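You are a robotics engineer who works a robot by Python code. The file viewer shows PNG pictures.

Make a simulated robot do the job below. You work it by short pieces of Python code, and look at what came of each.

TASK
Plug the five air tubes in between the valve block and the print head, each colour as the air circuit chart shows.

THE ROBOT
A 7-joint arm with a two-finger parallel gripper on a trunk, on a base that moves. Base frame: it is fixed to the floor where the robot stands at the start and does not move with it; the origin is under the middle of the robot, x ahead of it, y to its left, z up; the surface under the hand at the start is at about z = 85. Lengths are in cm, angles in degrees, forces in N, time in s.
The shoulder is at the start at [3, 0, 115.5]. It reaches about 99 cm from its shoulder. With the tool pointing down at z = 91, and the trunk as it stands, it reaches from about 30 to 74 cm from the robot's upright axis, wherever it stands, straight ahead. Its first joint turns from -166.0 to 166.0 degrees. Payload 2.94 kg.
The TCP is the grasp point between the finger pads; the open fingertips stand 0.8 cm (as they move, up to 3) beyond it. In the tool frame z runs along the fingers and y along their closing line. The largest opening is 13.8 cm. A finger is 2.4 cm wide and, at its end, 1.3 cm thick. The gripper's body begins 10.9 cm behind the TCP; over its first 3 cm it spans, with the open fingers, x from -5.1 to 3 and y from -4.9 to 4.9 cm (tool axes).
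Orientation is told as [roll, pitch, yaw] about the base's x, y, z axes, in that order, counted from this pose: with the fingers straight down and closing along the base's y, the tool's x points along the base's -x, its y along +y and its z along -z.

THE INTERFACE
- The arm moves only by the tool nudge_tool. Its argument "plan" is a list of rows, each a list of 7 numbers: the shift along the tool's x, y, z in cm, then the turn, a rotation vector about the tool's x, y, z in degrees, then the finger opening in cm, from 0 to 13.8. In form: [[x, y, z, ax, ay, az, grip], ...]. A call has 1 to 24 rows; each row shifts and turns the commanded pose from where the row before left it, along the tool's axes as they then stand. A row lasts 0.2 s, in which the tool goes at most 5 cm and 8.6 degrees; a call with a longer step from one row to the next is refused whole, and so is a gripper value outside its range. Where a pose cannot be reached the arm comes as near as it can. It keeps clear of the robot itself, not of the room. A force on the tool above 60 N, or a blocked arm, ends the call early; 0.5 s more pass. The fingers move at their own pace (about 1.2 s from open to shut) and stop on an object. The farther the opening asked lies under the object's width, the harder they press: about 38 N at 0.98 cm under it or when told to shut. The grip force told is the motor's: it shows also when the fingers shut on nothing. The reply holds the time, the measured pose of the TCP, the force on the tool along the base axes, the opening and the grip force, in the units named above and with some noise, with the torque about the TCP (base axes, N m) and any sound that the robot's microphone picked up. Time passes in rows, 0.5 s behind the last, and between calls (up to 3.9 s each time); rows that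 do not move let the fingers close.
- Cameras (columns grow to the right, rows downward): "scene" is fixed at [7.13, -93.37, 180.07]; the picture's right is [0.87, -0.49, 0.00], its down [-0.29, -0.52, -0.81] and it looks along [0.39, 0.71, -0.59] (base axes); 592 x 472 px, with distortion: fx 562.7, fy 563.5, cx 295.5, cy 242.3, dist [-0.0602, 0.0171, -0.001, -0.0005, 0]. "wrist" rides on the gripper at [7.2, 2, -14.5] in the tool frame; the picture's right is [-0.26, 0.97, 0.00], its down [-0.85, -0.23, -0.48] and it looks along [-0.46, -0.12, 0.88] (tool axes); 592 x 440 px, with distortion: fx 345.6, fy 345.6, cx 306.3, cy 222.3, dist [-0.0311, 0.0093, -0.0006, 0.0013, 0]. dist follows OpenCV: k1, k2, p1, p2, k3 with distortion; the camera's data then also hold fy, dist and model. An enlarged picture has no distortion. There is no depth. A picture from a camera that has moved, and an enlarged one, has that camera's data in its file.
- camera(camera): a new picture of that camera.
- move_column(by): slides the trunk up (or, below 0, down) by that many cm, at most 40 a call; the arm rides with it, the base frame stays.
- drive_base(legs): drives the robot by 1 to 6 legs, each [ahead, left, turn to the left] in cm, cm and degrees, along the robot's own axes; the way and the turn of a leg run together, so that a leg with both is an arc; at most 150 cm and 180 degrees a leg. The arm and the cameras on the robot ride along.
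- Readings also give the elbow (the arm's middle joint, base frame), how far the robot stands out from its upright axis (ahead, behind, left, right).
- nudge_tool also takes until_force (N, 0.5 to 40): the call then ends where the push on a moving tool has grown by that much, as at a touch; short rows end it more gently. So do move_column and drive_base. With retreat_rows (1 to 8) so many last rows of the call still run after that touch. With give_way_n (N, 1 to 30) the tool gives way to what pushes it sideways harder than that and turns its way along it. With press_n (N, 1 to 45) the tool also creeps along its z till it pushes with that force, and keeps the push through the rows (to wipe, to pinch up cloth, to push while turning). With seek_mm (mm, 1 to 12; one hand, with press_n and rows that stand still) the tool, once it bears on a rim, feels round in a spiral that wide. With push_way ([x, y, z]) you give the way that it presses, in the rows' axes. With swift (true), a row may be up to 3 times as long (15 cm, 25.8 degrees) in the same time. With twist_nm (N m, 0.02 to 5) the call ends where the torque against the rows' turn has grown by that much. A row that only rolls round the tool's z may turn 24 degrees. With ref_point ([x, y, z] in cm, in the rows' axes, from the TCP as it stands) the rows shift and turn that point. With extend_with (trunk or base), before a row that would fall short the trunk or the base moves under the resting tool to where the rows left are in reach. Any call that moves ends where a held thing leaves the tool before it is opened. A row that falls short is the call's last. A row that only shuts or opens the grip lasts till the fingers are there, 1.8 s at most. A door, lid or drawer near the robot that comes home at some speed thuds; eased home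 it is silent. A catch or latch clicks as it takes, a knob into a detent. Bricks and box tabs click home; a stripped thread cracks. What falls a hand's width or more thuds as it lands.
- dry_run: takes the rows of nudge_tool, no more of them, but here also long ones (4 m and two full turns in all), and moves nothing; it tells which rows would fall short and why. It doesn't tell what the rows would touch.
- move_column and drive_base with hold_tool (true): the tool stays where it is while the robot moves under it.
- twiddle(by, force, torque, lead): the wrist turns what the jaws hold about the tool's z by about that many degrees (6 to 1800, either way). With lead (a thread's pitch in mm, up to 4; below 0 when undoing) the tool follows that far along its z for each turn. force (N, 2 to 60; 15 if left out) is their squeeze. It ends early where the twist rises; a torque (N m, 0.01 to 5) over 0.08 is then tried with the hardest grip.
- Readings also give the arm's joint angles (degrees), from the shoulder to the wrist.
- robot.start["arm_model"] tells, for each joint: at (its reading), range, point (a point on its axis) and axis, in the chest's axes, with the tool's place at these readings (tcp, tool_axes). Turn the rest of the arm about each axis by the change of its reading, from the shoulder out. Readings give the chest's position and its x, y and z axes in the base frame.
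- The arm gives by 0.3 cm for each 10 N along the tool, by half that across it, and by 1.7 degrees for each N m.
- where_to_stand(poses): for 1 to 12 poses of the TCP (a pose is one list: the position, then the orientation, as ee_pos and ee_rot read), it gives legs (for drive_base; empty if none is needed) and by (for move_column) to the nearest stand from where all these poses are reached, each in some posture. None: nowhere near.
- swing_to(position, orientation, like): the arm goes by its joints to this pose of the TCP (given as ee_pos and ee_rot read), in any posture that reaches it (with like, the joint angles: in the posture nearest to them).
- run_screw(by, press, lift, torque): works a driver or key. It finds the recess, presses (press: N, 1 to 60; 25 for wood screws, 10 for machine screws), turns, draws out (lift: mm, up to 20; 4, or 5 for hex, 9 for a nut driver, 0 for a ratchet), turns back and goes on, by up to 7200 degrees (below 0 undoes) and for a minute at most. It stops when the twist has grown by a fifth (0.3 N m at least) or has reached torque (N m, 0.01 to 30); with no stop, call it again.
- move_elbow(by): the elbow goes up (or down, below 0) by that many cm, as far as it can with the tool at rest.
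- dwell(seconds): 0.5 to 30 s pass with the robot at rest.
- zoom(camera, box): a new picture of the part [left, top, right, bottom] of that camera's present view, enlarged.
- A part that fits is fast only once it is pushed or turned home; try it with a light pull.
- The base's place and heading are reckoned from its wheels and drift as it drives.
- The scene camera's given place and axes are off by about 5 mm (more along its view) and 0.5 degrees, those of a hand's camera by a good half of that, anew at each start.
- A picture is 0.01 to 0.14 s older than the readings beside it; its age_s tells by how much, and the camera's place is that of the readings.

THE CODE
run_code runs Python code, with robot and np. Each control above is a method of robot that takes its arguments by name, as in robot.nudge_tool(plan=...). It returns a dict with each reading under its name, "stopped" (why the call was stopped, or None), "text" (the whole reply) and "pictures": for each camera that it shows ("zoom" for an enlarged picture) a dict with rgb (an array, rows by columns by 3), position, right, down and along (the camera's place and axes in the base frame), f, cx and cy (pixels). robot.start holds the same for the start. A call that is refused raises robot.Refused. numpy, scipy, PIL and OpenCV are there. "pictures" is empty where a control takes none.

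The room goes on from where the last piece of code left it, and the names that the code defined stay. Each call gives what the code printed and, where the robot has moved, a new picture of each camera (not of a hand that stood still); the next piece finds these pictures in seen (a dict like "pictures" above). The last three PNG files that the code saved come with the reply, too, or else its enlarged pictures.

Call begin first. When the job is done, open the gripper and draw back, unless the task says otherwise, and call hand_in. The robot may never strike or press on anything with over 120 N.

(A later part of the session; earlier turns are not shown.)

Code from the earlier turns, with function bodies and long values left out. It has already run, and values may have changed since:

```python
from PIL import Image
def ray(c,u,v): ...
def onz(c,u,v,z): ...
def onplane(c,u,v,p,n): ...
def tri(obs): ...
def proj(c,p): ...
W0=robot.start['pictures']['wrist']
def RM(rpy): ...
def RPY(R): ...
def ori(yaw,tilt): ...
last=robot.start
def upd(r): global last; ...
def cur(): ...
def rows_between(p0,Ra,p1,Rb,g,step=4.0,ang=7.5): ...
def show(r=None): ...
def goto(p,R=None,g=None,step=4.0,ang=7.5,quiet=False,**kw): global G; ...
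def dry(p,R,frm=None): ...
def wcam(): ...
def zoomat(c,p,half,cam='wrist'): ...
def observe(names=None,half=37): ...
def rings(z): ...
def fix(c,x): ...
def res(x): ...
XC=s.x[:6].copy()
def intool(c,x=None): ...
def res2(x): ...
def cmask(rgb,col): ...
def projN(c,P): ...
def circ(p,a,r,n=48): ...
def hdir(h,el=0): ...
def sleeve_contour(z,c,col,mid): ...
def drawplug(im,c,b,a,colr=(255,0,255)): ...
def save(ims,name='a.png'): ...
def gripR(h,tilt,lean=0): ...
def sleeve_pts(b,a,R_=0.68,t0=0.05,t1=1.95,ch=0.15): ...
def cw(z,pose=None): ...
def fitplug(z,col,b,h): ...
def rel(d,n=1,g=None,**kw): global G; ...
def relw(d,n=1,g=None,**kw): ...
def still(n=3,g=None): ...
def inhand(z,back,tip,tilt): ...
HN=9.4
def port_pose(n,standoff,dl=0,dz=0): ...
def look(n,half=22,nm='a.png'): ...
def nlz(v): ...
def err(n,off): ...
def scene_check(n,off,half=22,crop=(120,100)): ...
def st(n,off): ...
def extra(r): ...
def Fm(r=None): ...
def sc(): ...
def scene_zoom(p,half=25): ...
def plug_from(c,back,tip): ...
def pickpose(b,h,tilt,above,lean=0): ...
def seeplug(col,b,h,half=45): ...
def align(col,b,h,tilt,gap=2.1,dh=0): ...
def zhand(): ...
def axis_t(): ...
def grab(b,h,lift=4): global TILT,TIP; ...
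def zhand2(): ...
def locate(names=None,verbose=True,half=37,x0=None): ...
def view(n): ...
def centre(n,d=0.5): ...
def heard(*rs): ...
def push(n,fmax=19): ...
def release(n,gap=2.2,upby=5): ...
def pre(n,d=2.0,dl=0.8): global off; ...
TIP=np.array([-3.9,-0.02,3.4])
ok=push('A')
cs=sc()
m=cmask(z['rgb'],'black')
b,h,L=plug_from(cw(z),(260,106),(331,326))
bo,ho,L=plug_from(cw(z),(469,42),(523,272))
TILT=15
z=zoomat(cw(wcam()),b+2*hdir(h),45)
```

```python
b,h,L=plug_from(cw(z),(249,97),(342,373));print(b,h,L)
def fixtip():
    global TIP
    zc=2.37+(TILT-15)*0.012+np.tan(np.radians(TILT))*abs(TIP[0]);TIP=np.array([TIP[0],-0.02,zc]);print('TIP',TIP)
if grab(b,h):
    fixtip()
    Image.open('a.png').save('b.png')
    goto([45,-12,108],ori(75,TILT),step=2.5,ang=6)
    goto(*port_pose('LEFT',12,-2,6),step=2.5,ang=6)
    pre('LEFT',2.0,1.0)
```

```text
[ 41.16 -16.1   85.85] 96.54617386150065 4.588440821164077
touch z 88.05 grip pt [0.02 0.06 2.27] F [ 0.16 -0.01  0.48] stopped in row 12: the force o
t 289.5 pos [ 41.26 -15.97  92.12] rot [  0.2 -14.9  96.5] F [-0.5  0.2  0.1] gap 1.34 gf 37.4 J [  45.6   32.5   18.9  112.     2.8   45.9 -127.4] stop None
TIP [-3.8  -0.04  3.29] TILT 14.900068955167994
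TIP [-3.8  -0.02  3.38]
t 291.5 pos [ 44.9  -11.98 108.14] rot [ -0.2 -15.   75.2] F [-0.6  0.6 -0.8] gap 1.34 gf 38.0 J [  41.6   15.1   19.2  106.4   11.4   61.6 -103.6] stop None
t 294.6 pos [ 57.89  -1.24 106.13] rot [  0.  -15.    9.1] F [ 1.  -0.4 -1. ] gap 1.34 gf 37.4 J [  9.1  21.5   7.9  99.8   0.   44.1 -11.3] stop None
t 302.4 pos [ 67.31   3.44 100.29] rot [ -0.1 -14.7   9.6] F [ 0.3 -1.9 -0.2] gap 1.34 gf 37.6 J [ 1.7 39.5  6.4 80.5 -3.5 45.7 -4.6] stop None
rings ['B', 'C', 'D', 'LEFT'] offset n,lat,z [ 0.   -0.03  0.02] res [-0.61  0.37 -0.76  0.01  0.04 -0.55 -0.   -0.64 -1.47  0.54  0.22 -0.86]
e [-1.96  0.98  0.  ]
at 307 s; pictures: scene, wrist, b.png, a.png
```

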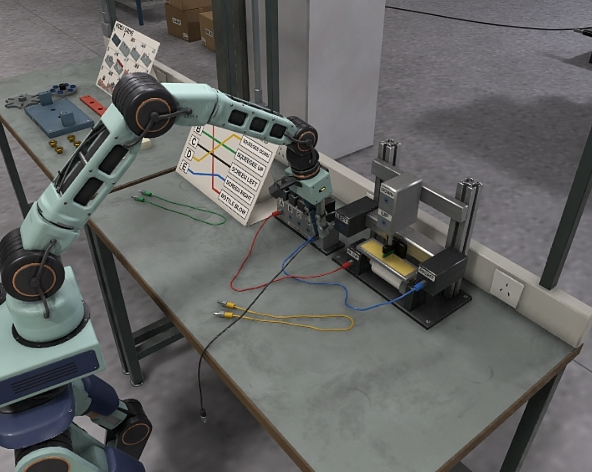

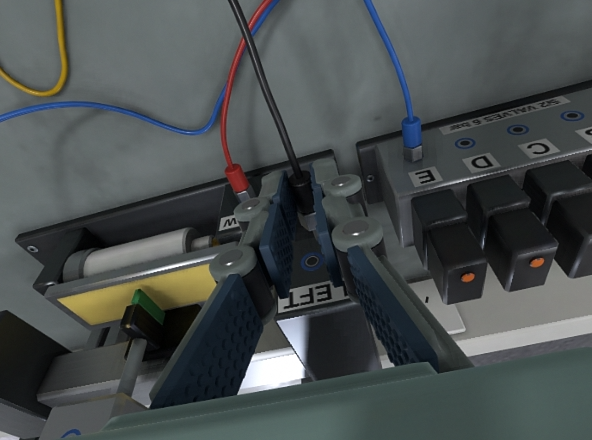

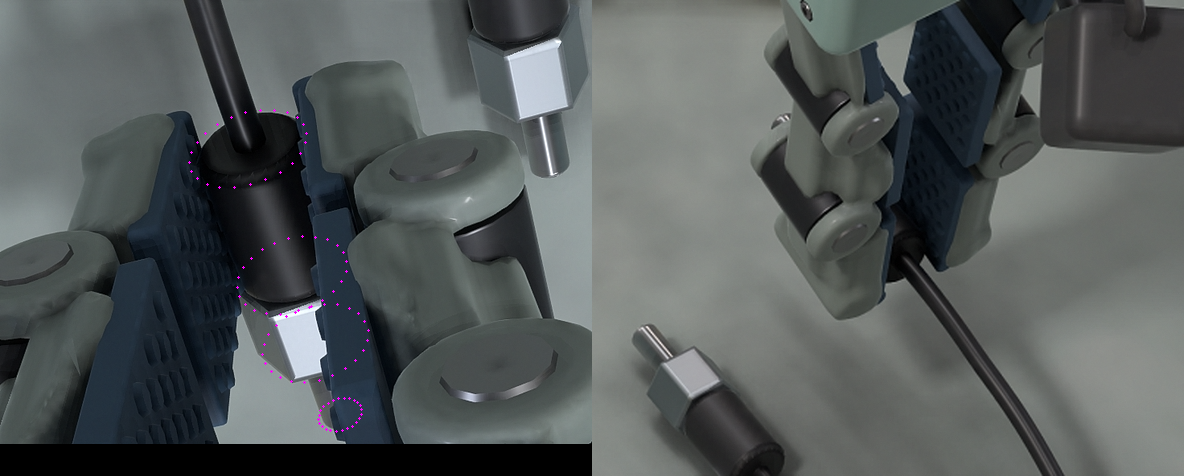

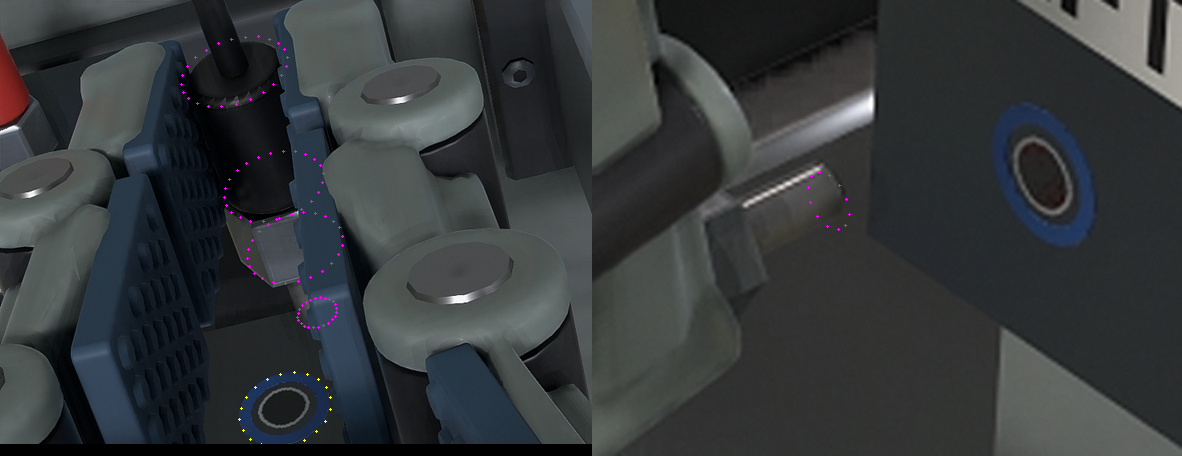

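```python
TIPK=TIP.copy()
s0=scene_zoom([33,-6,76],75)
print(dry([48,-3,152],ori(5,45)))
goto([62,1,116],ori(HN,20),until_force=3,step=1.5)
goto([52,-2,130],ori(5,32),until_force=3,step=1.5)
s1=scene_zoom([33,-6,82],75);save([s0['rgb'],s1['rgb']])
```

```text
every row is in reach
t 313.8 pos [ 61.99   1.05 115.82] rot [ -0.1 -19.6   8.9] F [ 1.1 -0.4 -0.2] gap 1.34 gf 37.6 J [ 6.3 19.8  7.7 86.6  0.3 54.2 -8.5] stop None
t 322.3 pos [ 51.75  -2.1  130.07] rot [ -0.3 -32.4   5.2] F [ 0.1  0.  -0.8] gap 1.34 gf 37.8 J [-17.7  -7.  -20.6  99.7   2.5  54.8  -9.5] stop None
at 323 s; pictures: scene, wrist, a.png
```

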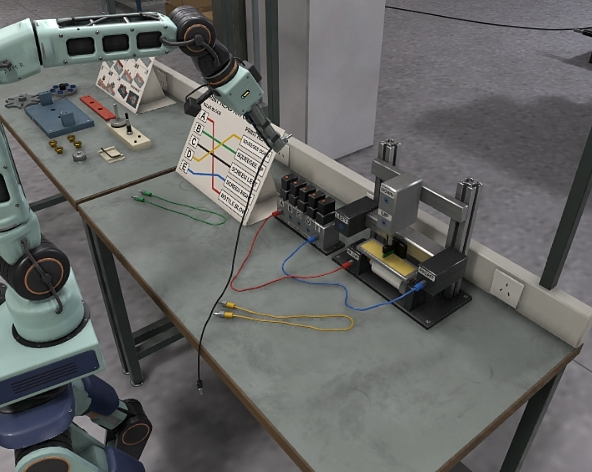

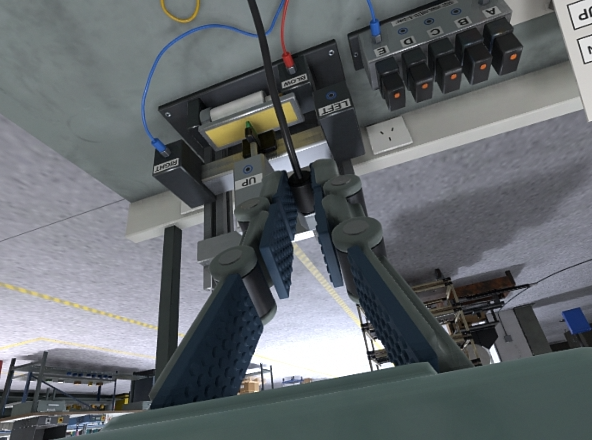

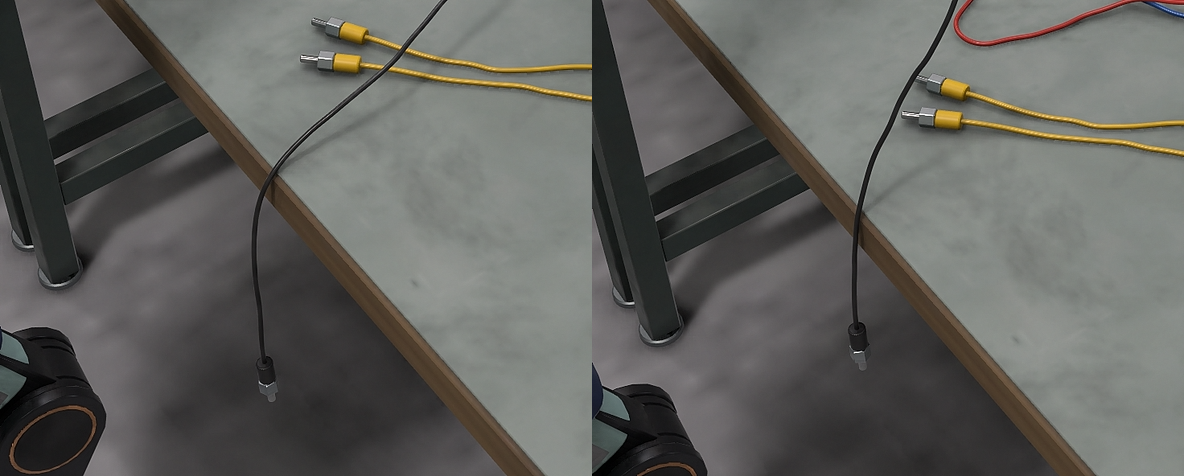

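```python
print(dry([42,-4,157],ori(0,40)))
goto([42,-4,144],ori(0,38),until_force=3,step=1.5)
s0=scene_zoom([35,-4,88],70)
goto([42,-4,157],ori(0,40),until_force=3,step=1.5)
upd(robot.dwell(seconds=2))
s1=scene_zoom([35,-4,88],70);save([s0['rgb'],s1['rgb']])
```

```text
every row is in reach
t 329.8 pos [ 42.2   -3.98 143.89] rot [  0.1 -38.   -0.1] F [0.7 0.1 0.4] gap 1.34 gf 37.8 J [-16.7 -21.1 -15.6  90.   -5.8  72.4   0. ] stop None
t 335.6 pos [ 41.83  -3.97 157.18] rot [ -0.1 -40.    0.2] F [-0.3  0.  -0.1] gap 1.34 gf 37.8 J [-16.8  -8.1 -19.7  54.   -0.3  93.7  -4. ] stop None
at 339 s; pictures: scene, wrist, a.png
```

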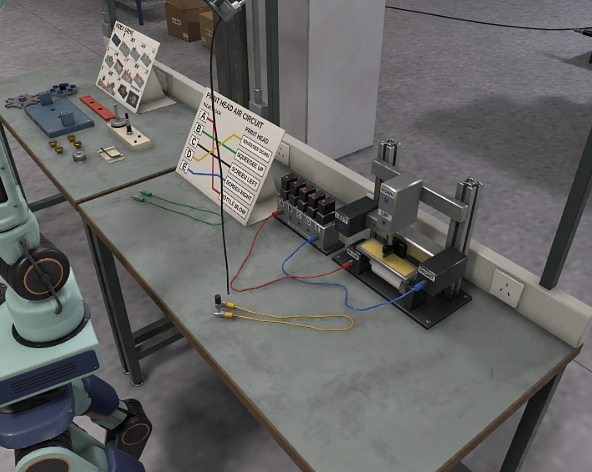

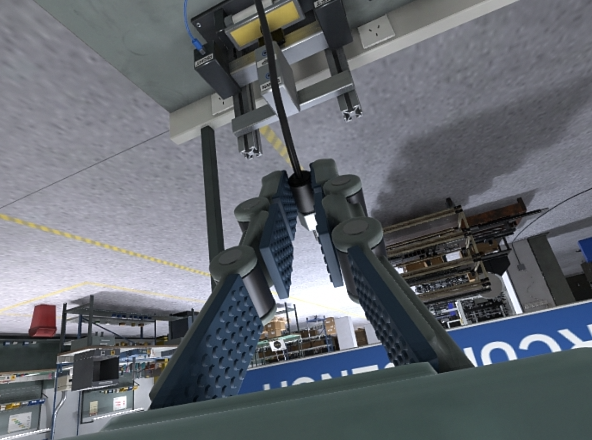

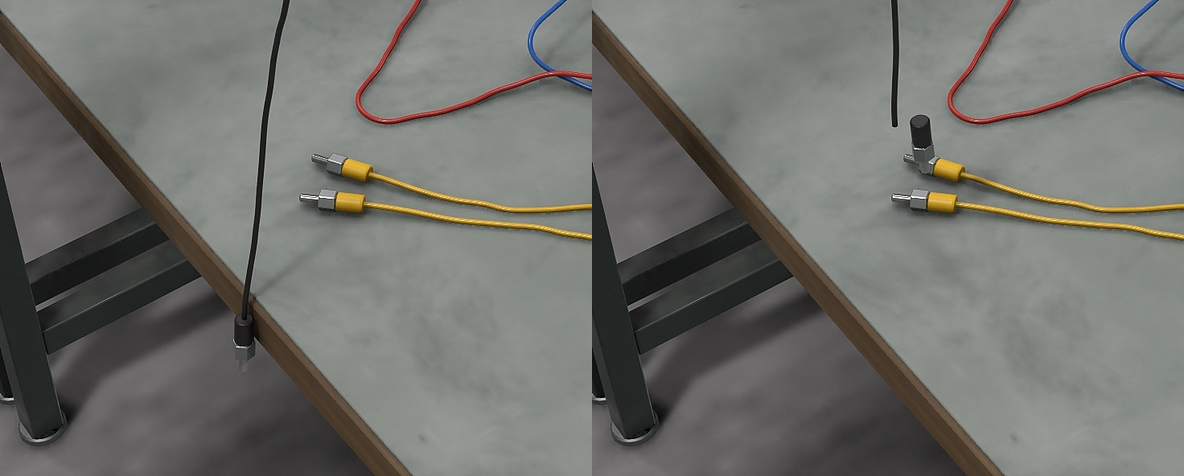

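```python
ims=[]
for i in range(3):
    r=upd(robot.dwell(seconds=8));print(heard(r))
    ims.append(scene_zoom([37,-4,92],35)['rgb'])
save(ims)
```

```text
[]
[]
[]
at 369 s; pictures: scene, wrist, a.png
```

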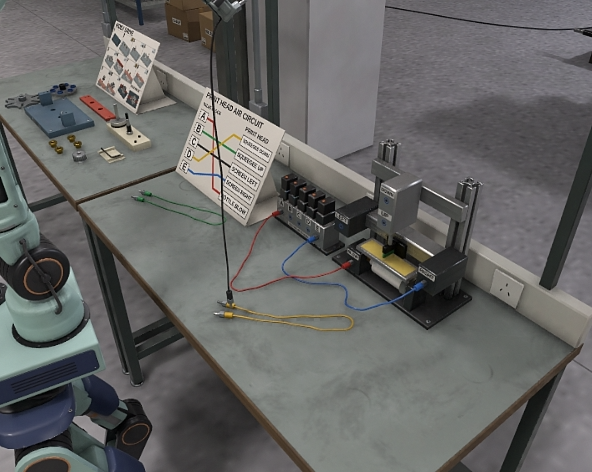

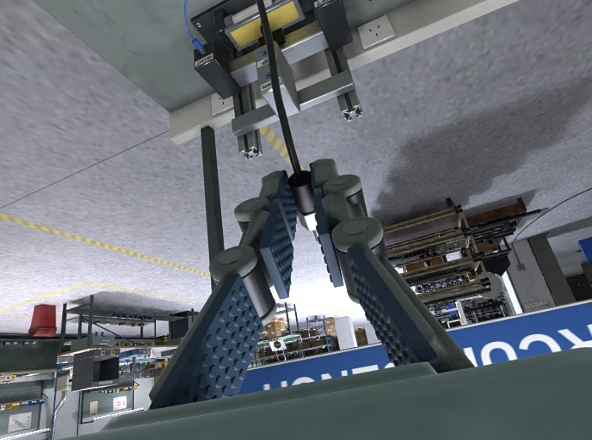

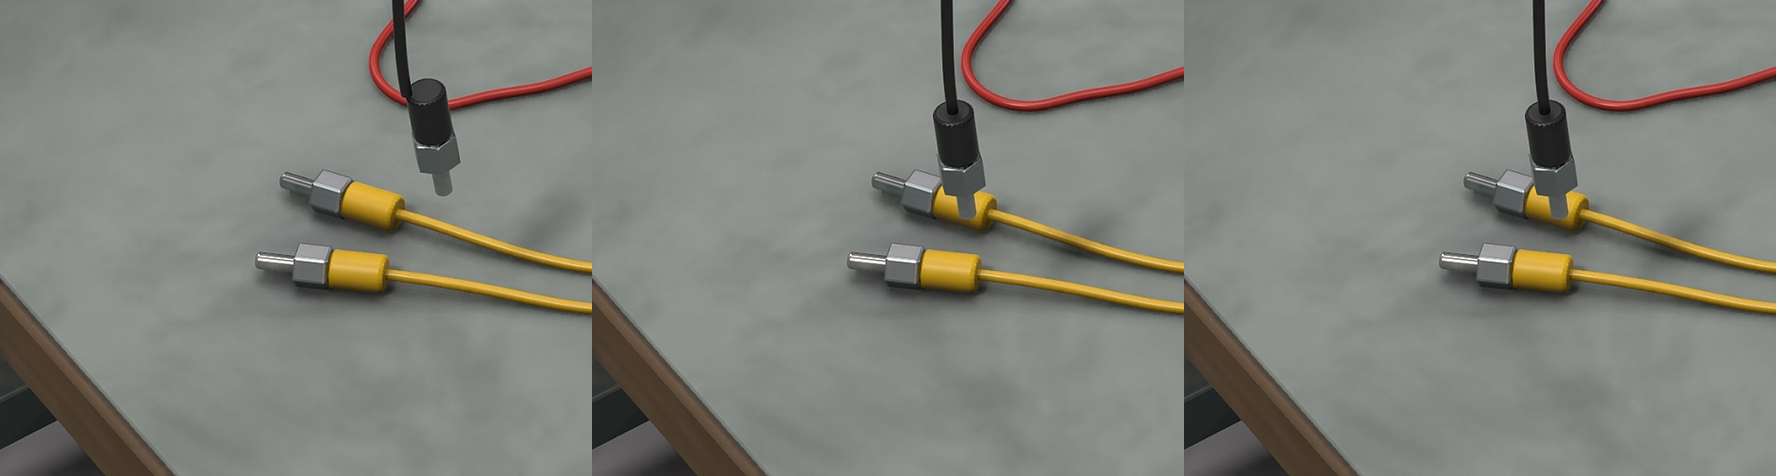

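```python
cs=sc();print(onplane(cs,231,305,[38.5,0,0],[1,0,0]))
print(dry([46,27,157],ori(25,40)))
goto([46,27,157],ori(25,40),until_force=3,step=1.0)
upd(robot.dwell(seconds=6))
s0=scene_zoom([44,22,92],60)
goto([46,27,151],ori(25,40),until_force=3,step=0.6)
goto([47,19,143],ori(20,36),until_force=3,step=1.0)
s1=scene_zoom([44,22,92],60);save([s0['rgb'],s1['rgb']])
```

```text
[38.5  -7.36 95.68]
every row is in reach
t 383.6 pos [ 45.91  26.89 157.19] rot [  0.  -40.1  25.1] F [-0.4 -0.5 -0.9] gap 1.34 gf 37.3 J [-44.1  17.3 -20.7  22.7   5.3 100.7   4.2] stop None
t 392.8 pos [ 46.09  26.93 150.93] rot [  0.1 -40.1  25.2] F [ 0.3  0.3 -0.3] gap 1.34 gf 37.3 J [-58.9   3.  -25.4  56.9  -4.3  80.7   7.9] stop None
t 400.8 pos [ 46.99  19.09 142.96] rot [  0.1 -35.8  19.8] F [-0.2 -0.1 -0.3] gap 1.34 gf 37.4 J [ 72.2  17.9 121.2  79.2 -30.8  76.8  23.9] stop None
at 402 s; pictures: scene, wrist, a.png
```

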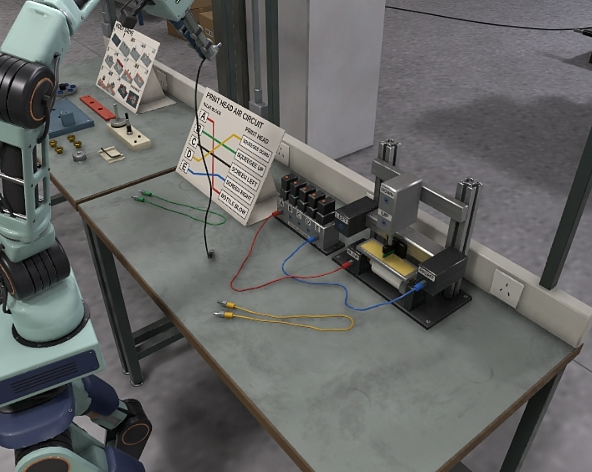

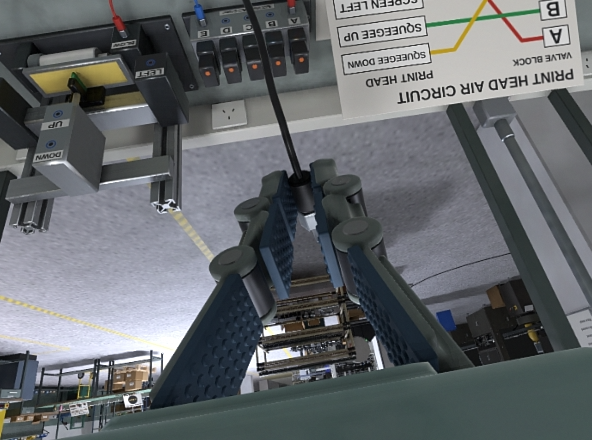

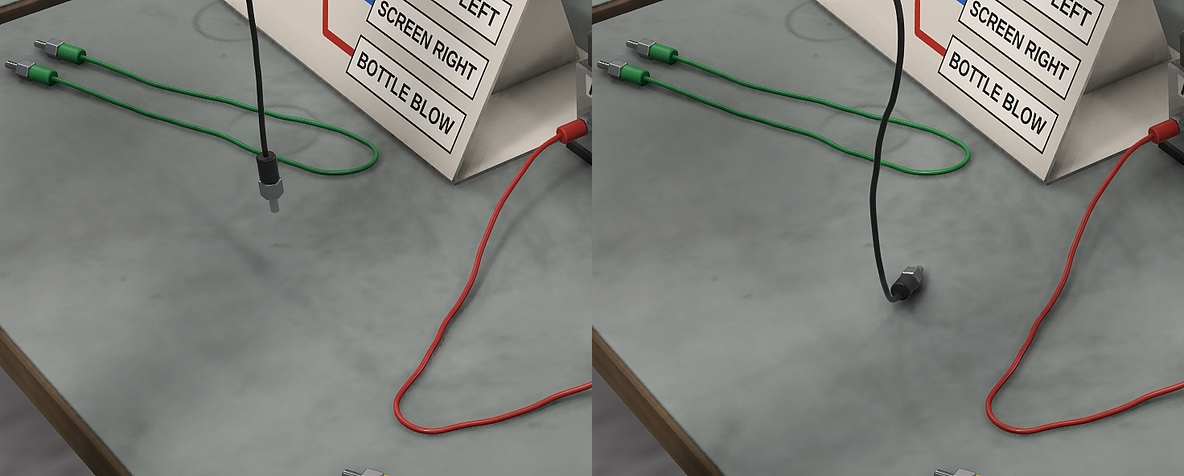

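```python
print(last['elbow'])
goto([52,3,127],ori(12,25),step=1.5,ang=4);print(last['elbow'])
s0=scene_zoom([50,12,92],70)
goto(*port_pose('LEFT',10,0,10),step=1.5,ang=4);print(last['elbow'])
s1=scene_zoom([50,12,92],70);save([s0['rgb'],s1['rgb']])
```

```text
[8.56, -8.18, 150.0]
t 406.3 pos [ 51.96   3.07 127.08] rot [  0.1 -25.4  12.1] F [ 0.6 -0.5 -1.2] gap 1.34 gf 37.7 J [ 77.5  29.7 107.1  96.8 -36.8  68.3  20.1] stop None
[9.99, -15.75, 147.05]
t 409.3 pos [ 59.49   1.11 110.25] rot [  0.  -14.9   9.4] F [-0.2  0.4 -0.9] gap 1.34 gf 37.6 J [ 48.2  41.5  73.9  92.8 -46.9  63.6  24. ] stop None
[21.87, -16.07, 141.66]
at 409 s; pictures: scene, wrist, a.png
```

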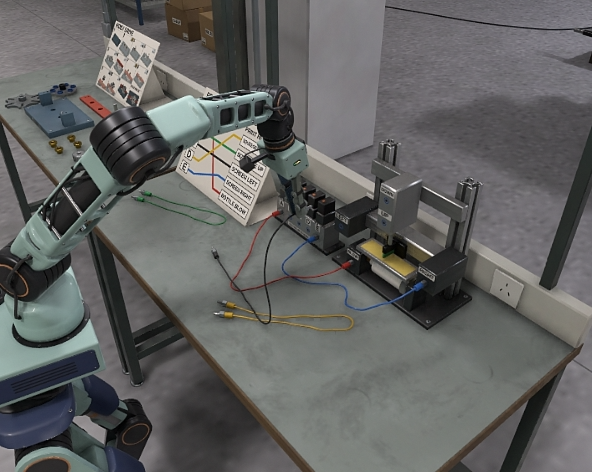

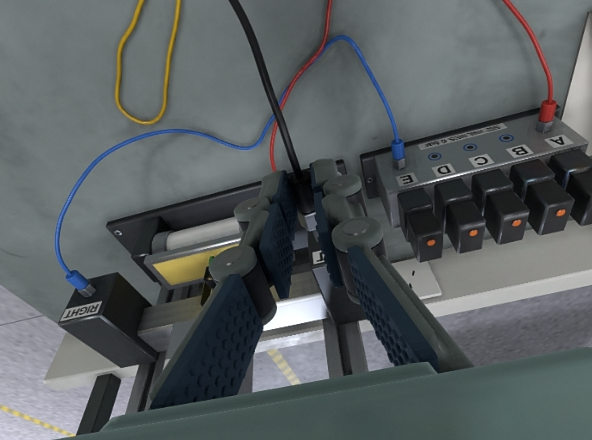

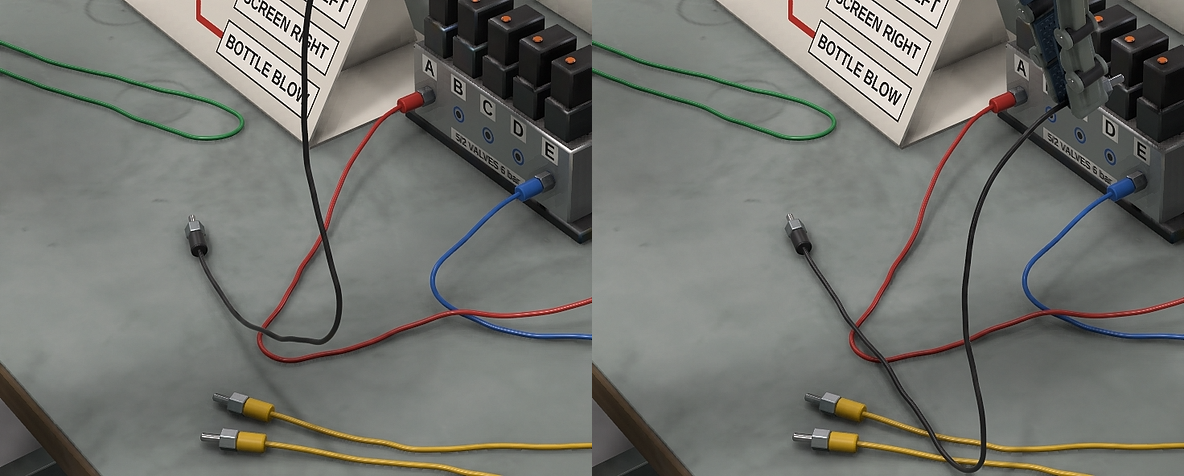

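```python
r=upd(robot.move_elbow(by=6));show();print(last['elbow'])
pre('LEFT',2.0,1.0)
```

```text
t 411.0 pos [ 59.6    1.21 110.33] rot [ -0.3 -14.6   9.1] F [ 0.6 -0.2 -0.3] gap 1.34 gf 38.1 J [ 22.4  23.8  29.7  92.4 -13.2  52.5   1.4] stop None
[19.73, -5.02, 147.24]
t 417.9 pos [ 67.15   3.57 100.31] rot [  0.  -15.2   9.4] F [-0.1 -0.2 -0.5] gap 1.34 gf 37.6 J [ 13.2  41.2  24.3  81.3 -20.   46.2   6.4] stop None
rings ['B', 'C', 'D', 'LEFT'] offset n,lat,z [-0.12  0.07  0.13] res [-0.7   0.48 -0.64  0.04  0.12 -0.44  0.03 -0.66 -1.45  0.51  0.09 -0.82]
e [-1.95  1.03 -0.04]
at 418 s; pictures: scene, wrist, a.png
```

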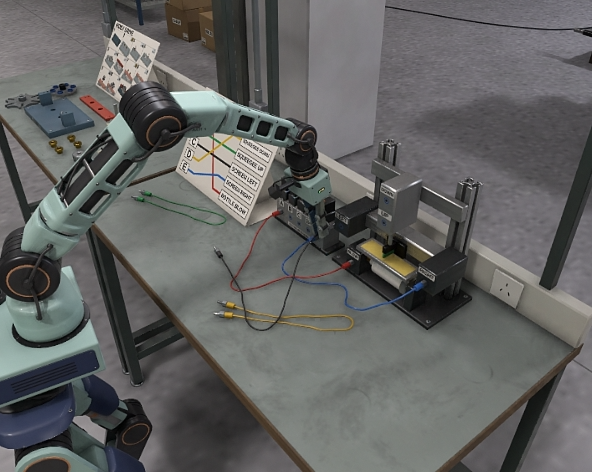

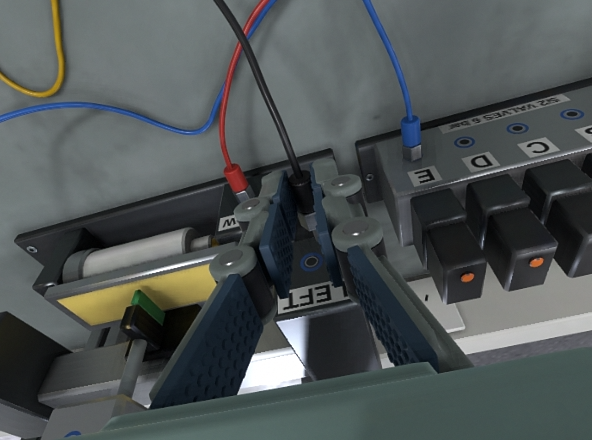

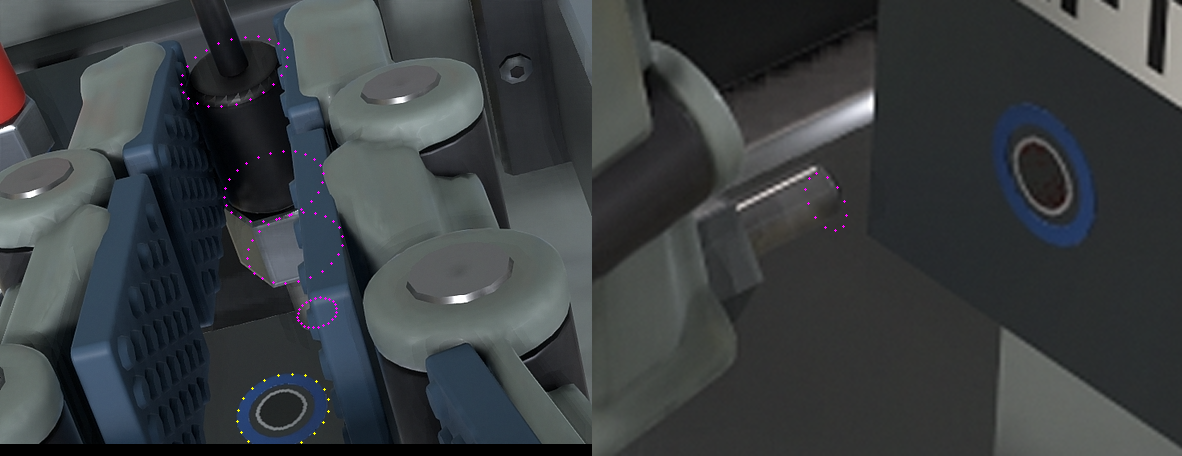

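```python
TIP[2]-=0.05
centre('LEFT');ok=push('LEFT')
if ok: release('LEFT')
else: view('LEFT')
```

```text
centred [-0.47 -0.02 -0.01] [ 0.02 -0.02 -0.05]
[-0.31  0.09 -0.16] [ 0.03  0.07 -0.31] 
[-0.11  0.02 -0.12] [-0.25  0.14 -0.34] 
[ 0.07 -0.06 -0.  ] [-0.06 -0.    0.1 ] 
[ 0.14  0.05 -0.1 ] [-1.13 -0.8  -1.2 ] 
[ 0.37 -0.06 -0.07] [-1.58 -1.83 -0.92] 
[ 0.56 -0.1  -0.17] [-3.93 -1.71 -0.91] 
[ 0.98 -0.11 -0.28] [-4.19 -1.3  -0.65] 
[ 1.02 -0.09 -0.2 ] [-6.87 -1.01 -0.31] 
[ 1.08 -0.06 -0.15] [-11.25  -0.91   0.42] 
[ 1.48 -0.11 -0.18] [-9.97 -0.51  1.11] ['heard: snap']
[ 1.5  -0.1  -0.17] [-14.32  -0.74   1.94] 
[ 1.53  0.04 -0.1 ] [-19.97  -1.07   1.7 ] 
snap True
pull [ 5.64  1.8  -0.86] depth 1.52 -> 1.55
t 446.6 pos [ 69.72   2.84 105.14] rot [  0.1 -15.    9.4] F [-0.3 -0.4  0.7] gap 2.22 gf 0.1 J [ 12.8  42.1  24.8  71.  -18.   55.4   2.9] stop None
at 447 s; pictures: scene, wrist, a.png
```

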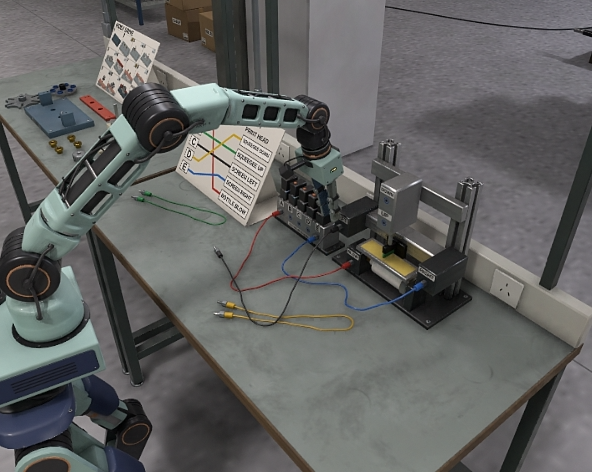

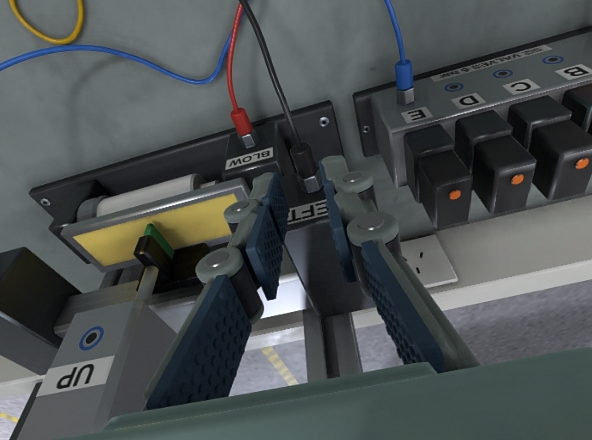

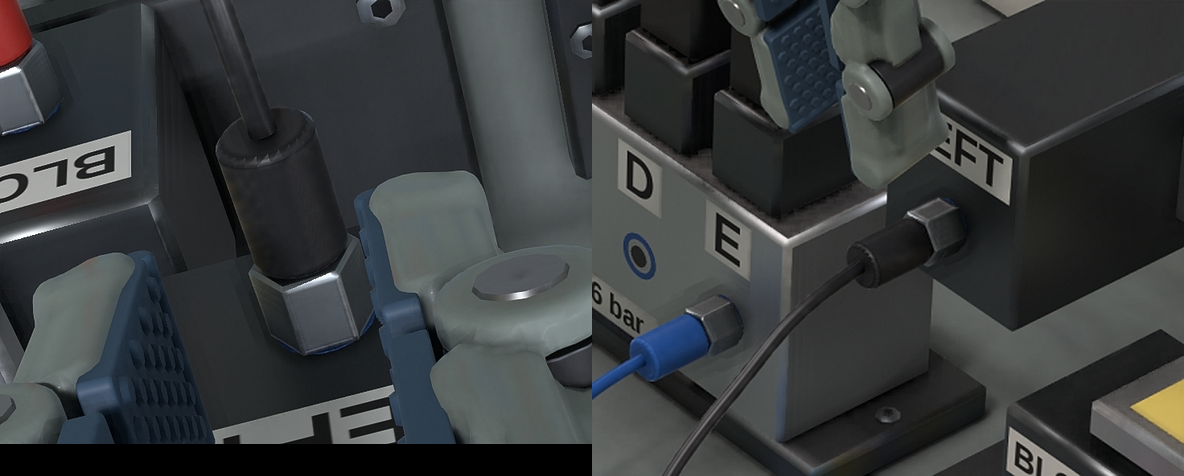

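```python
goto([60,6,110],ori(20,15))
cs=sc()
b,h,L=plug_from(cs,(220,257),(214,246));print(b,h,L)
goto(*pickpose(b,h,15,14),quiet=True)
goto(*pickpose(b,h,15,7));still(3)
z=zoomat(cw(wcam()),b+2*hdir(h),45)
save([z['rgb']])
```

```text
t 447.6 pos [ 59.91   5.97 109.89] rot [ -0.3 -15.3  19.9] F [ 0.6 -0.2  0.2] gap 2.22 gf 0.0 J [ 19.2  25.   31.1  91.8 -12.3  51.8  -5.7] stop None
[47.24 21.45 85.85] 85.0000211042732 5.39371891064075
t 450.7 pos [47.03 19.58 94.8 ] rot [  0.4 -15.5  85. ] F [ 0.4 -0.8  0.2] gap 2.22 gf 0.0 J [ 20.1  36.7  45.6 111.3 -18.6  36.6 -52.6] stop None
at 451 s; pictures: scene, wrist, a.png
```

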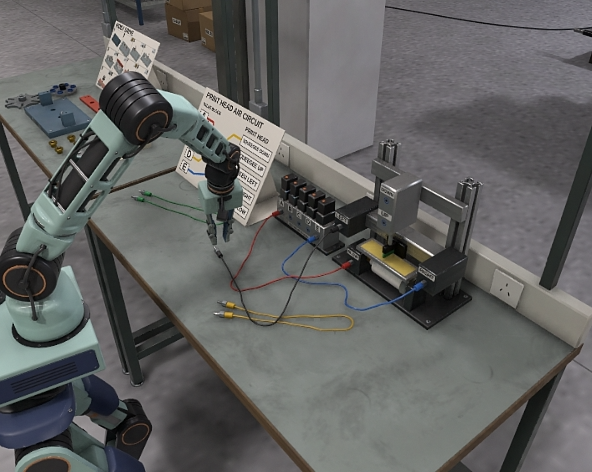

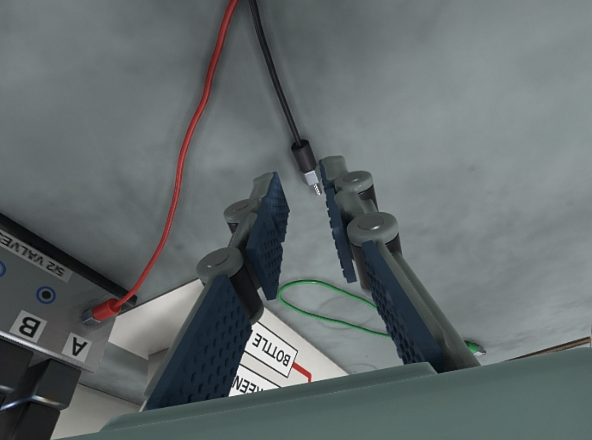

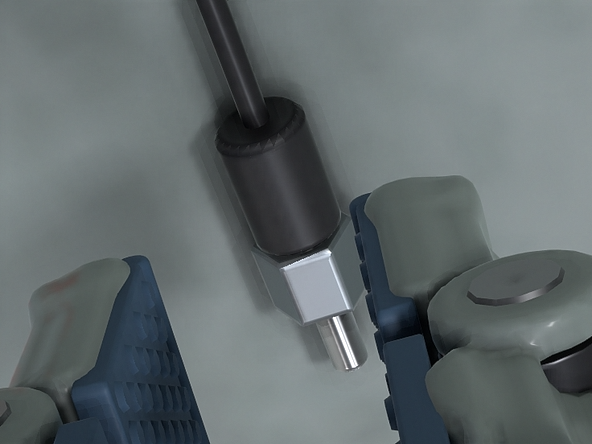

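```python
b,h,L=plug_from(cw(z),(258,121),(350,359));print(b,h,L)
TILT=15
goto(*pickpose(b,h,TILT,1.9),until_force=4);still(3)
z=zoomat(cw(wcam()),b+2*hdir(h),45)
save([drawplug(z['rgb'].copy(),cw(z),b,hdir(h)),np.clip(z['rgb'].astype(float)*1.7,0,255).astype(np.uint8)])
```

```text
[47.35 21.59 85.85] 88.16302722898133 4.5938241849789945
t 453.9 pos [47.43 21.04 90.15] rot [ -0.2 -15.1  88.1] F [-0.3  1.1  0.6] gap 2.22 gf 0.0 J [ 14.4  42.3  41.  110.3 -23.2  31.9 -51.6] stop None
at 455 s; pictures: scene, wrist, a.png
```

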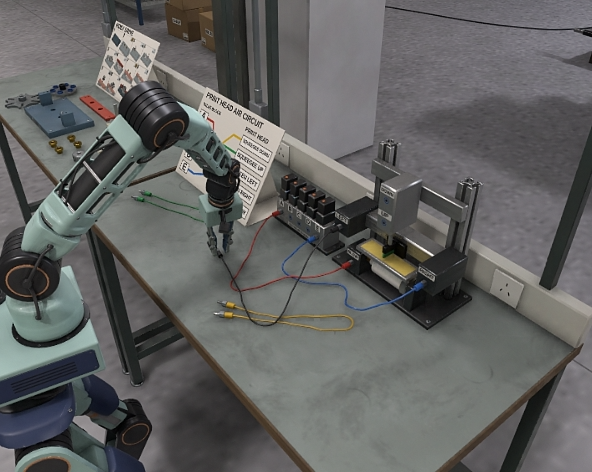

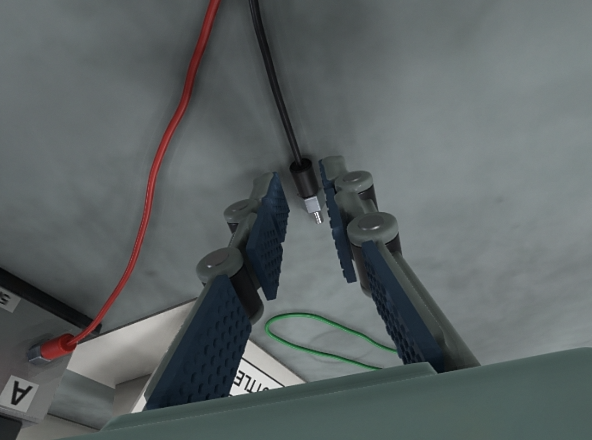

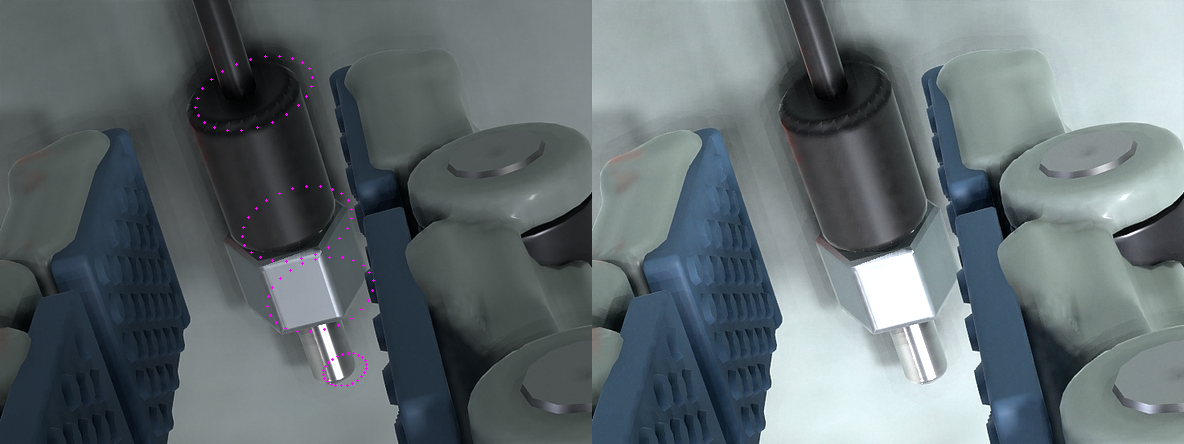

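```python
b,h,L=plug_from(cw(z),(242,93),(334,369));print(b,h,L)
if grab(b,h):
    fixtip()
    Image.open('a.png').save('b.png')
    goto([52,21,104],ori(60,TILT),step=2.0,ang=5)
    goto(*port_pose('C',7,0,10),step=2.0,ang=5)
    pre('C',2.0,1.0)
```

```text
[47.48 21.56 85.85] 88.12070926743154 4.57785462272619
touch z 88.18 grip pt [ 0.04 -0.09  2.4 ] F [ 0.05 -0.42  0.48] stopped in row 13: the force o
t 461.7 pos [47.32 21.69 92.11] rot [ -0.2 -15.1  88.1] F [ 0.1 -0.7  0.1] gap 1.37 gf 38.2 J [ 14.9  40.3  42.6 109.8 -21.7  34.2 -51.7] stop None
TIP [-3.78 -0.04  3.42] TILT 15.099829931100558
TIP [-3.78 -0.02  3.39]
t 463.6 pos [ 51.96  21.05 104.12] rot [ -0.3 -14.9  60.1] F [-0.8 -1.  -0.8] gap 1.37 gf 37.2 J [ 12.5  27.4  39.6 101.8 -11.6  44.7 -30.7] stop None
t 466.1 pos [ 59.83  18.44 101.87] rot [  0.3 -14.9   9.2] F [-0.8  0.   0.3] gap 1.37 gf 38.0 J [ -6.9  32.2  16.7  91.9 -16.5  43.3  21.4] stop None
t 472.1 pos [64.37 20.2  92.02] rot [  0.  -15.1   9. ] F [-0.3 -0.2 -0.4] gap 1.37 gf 37.3 J [-11.2  47.   12.6  83.2 -19.8  36.9  24.1] stop None
rings [] offset n,lat,z [0. 0. 0.] res []
e [-2.13  0.93  0.13]
at 472 s; pictures: scene, wrist, b.png, a.png
```

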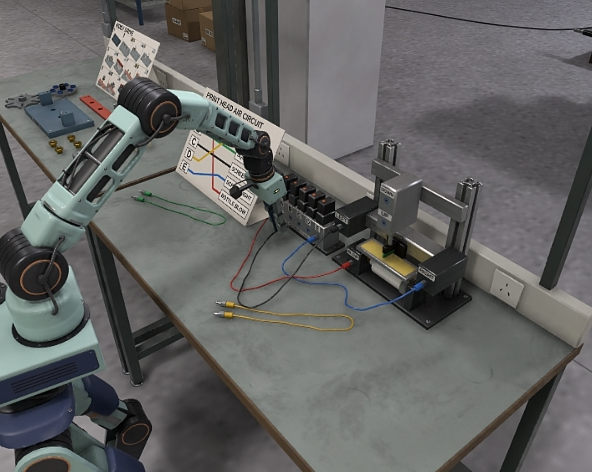

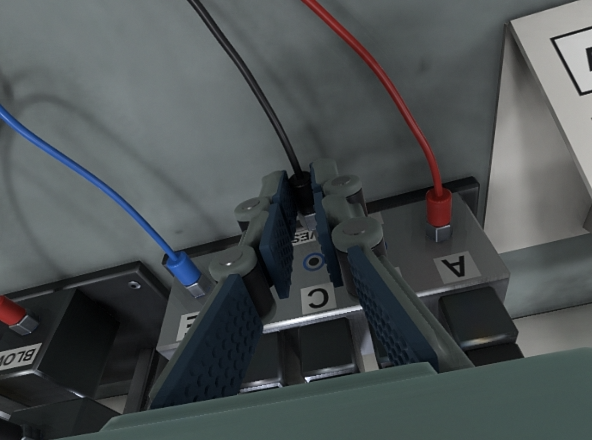

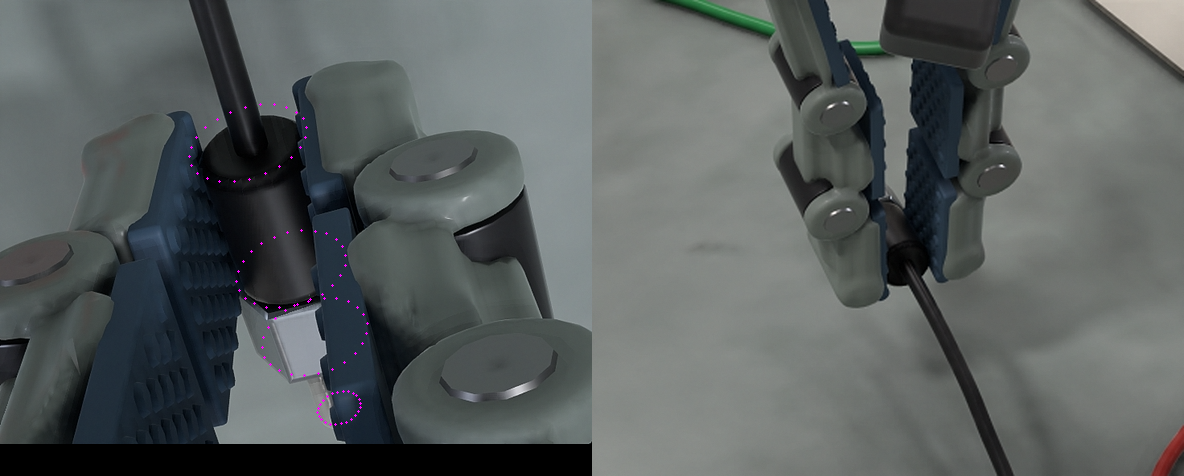

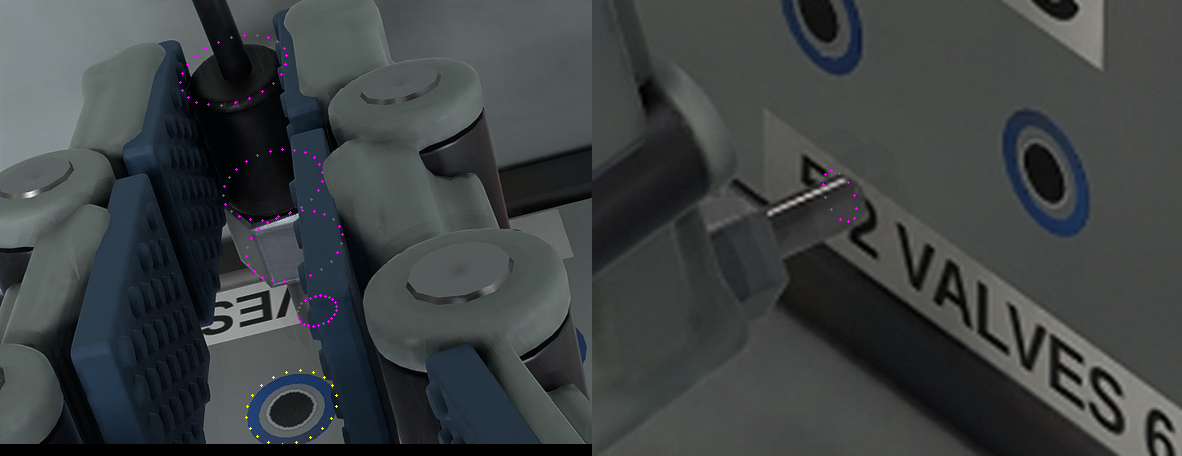

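```python
TIP=TIP+np.array([-0.1,0,0.1])
goto(cur()[0],ori(HN,TILT),quiet=True);still(2)
centre('C');ok=push('C')
if ok: release('C')
else: view('C')
```

```text
centred [-0.52  0.04 -0.11] [-0.21 -0.13 -0.37]
[-0.25  0.09  0.11] [ 0.04 -0.07 -0.11] 
[-0.08  0.05 -0.01] [-0.01  0.15 -0.23] 
[ 0.14 -0.06 -0.1 ] [ 0.24  0.04 -0.06] 
[ 0.19 -0.02 -0.12] [-0.85 -0.98 -0.08] 
[ 0.31  0.09 -0.11] [-2.4  -0.82  0.01] 
[ 0.45 -0.04 -0.05] [-4.18 -0.86  0.18] 
[ 0.77 -0.02 -0.03] [-4.43 -1.01 -0.55] 
[ 0.82  0.07 -0.09] [-7.74 -0.52  0.31] 
[ 0.96 -0.04 -0.06] [-11.13  -0.65   1.01] 
[ 1.41 -0.01 -0.21] [-8.64 -0.66  0.66] ['heard: snap']
[ 1.47  0.05 -0.11] [-13.93  -1.29   1.56] 
[ 1.48  0.05 -0.14] [-19.63  -0.88   0.27] 
snap True
pull [ 4.4   0.4  -2.47] depth 1.48 -> 1.47
t 502.2 pos [66.47 19.39 96.97] rot [  0.1 -15.2   9.6] F [-0.5  0.4  0. ] gap 2.21 gf 0.2 J [ -8.1  45.8  16.   76.7 -19.4  44.9  20.6] stop None
at 502 s; pictures: scene, wrist, a.png
```

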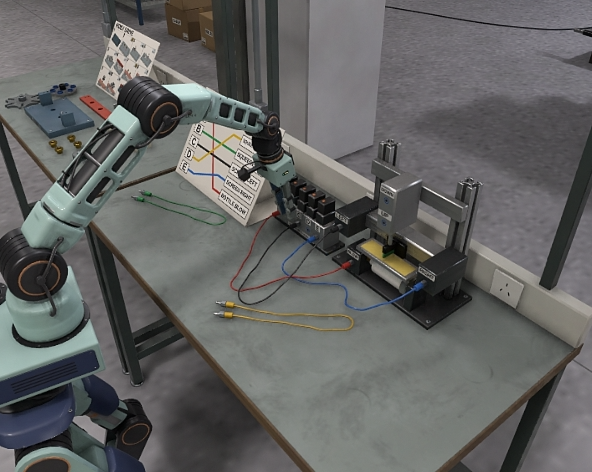

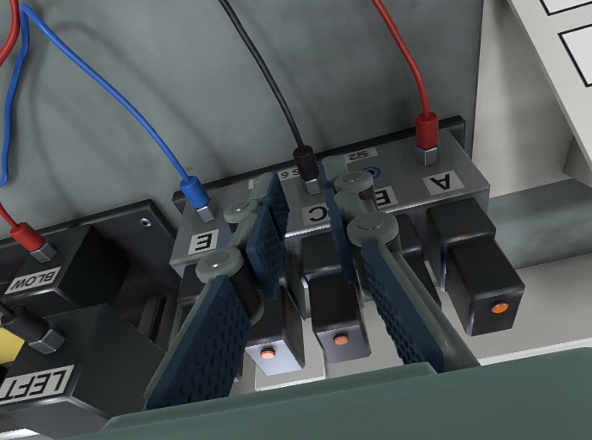

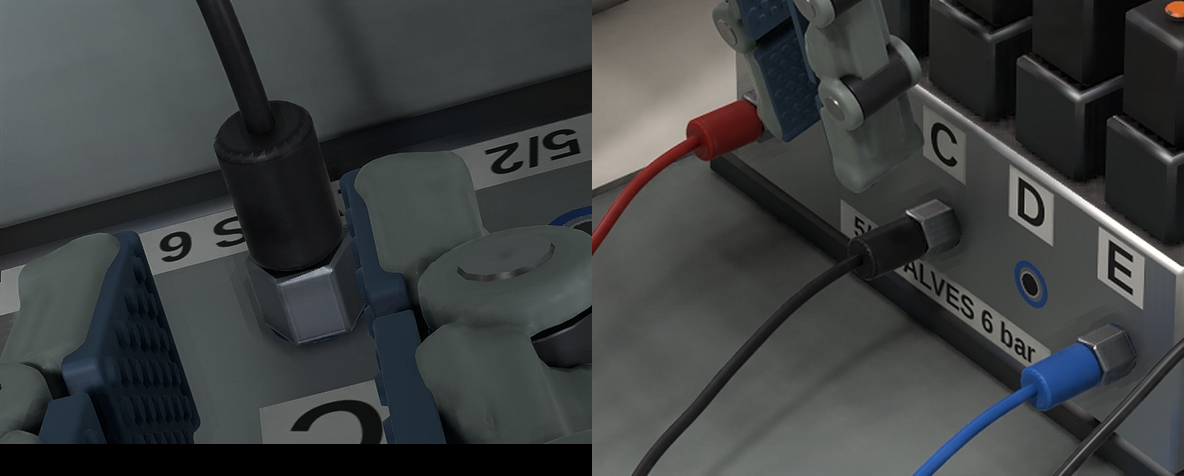

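```python
goto([55,18,108],ori(20,15))
zs=scene_zoom([42,60,86],30);save([zs['rgb']])
c=fix(W0,XC)
for bk,tp in [((560,69),(586,45)),((571,85),(592,68))]:
    b,h,L=plug_from(c,bk,tp);print(b,h,L);print(dry(*pickpose(b,h,15,0)))
```

```text
t 503.8 pos [ 55.14  18.05 108.1 ] rot [  0.  -14.8  20.1] F [0.7 0.9 0.5] gap 2.21 gf 0.2 J [ -0.1  22.   24.   97.8 -12.4  47.6   8.5] stop None
[37.14 59.96 85.85] 124.39103941978513 4.493422302574105
every row is in reach
[40.12 61.87 85.85] 120.42467857154386 3.556933753972196
every row is in reach
at 504 s; pictures: scene, wrist, a.png
```

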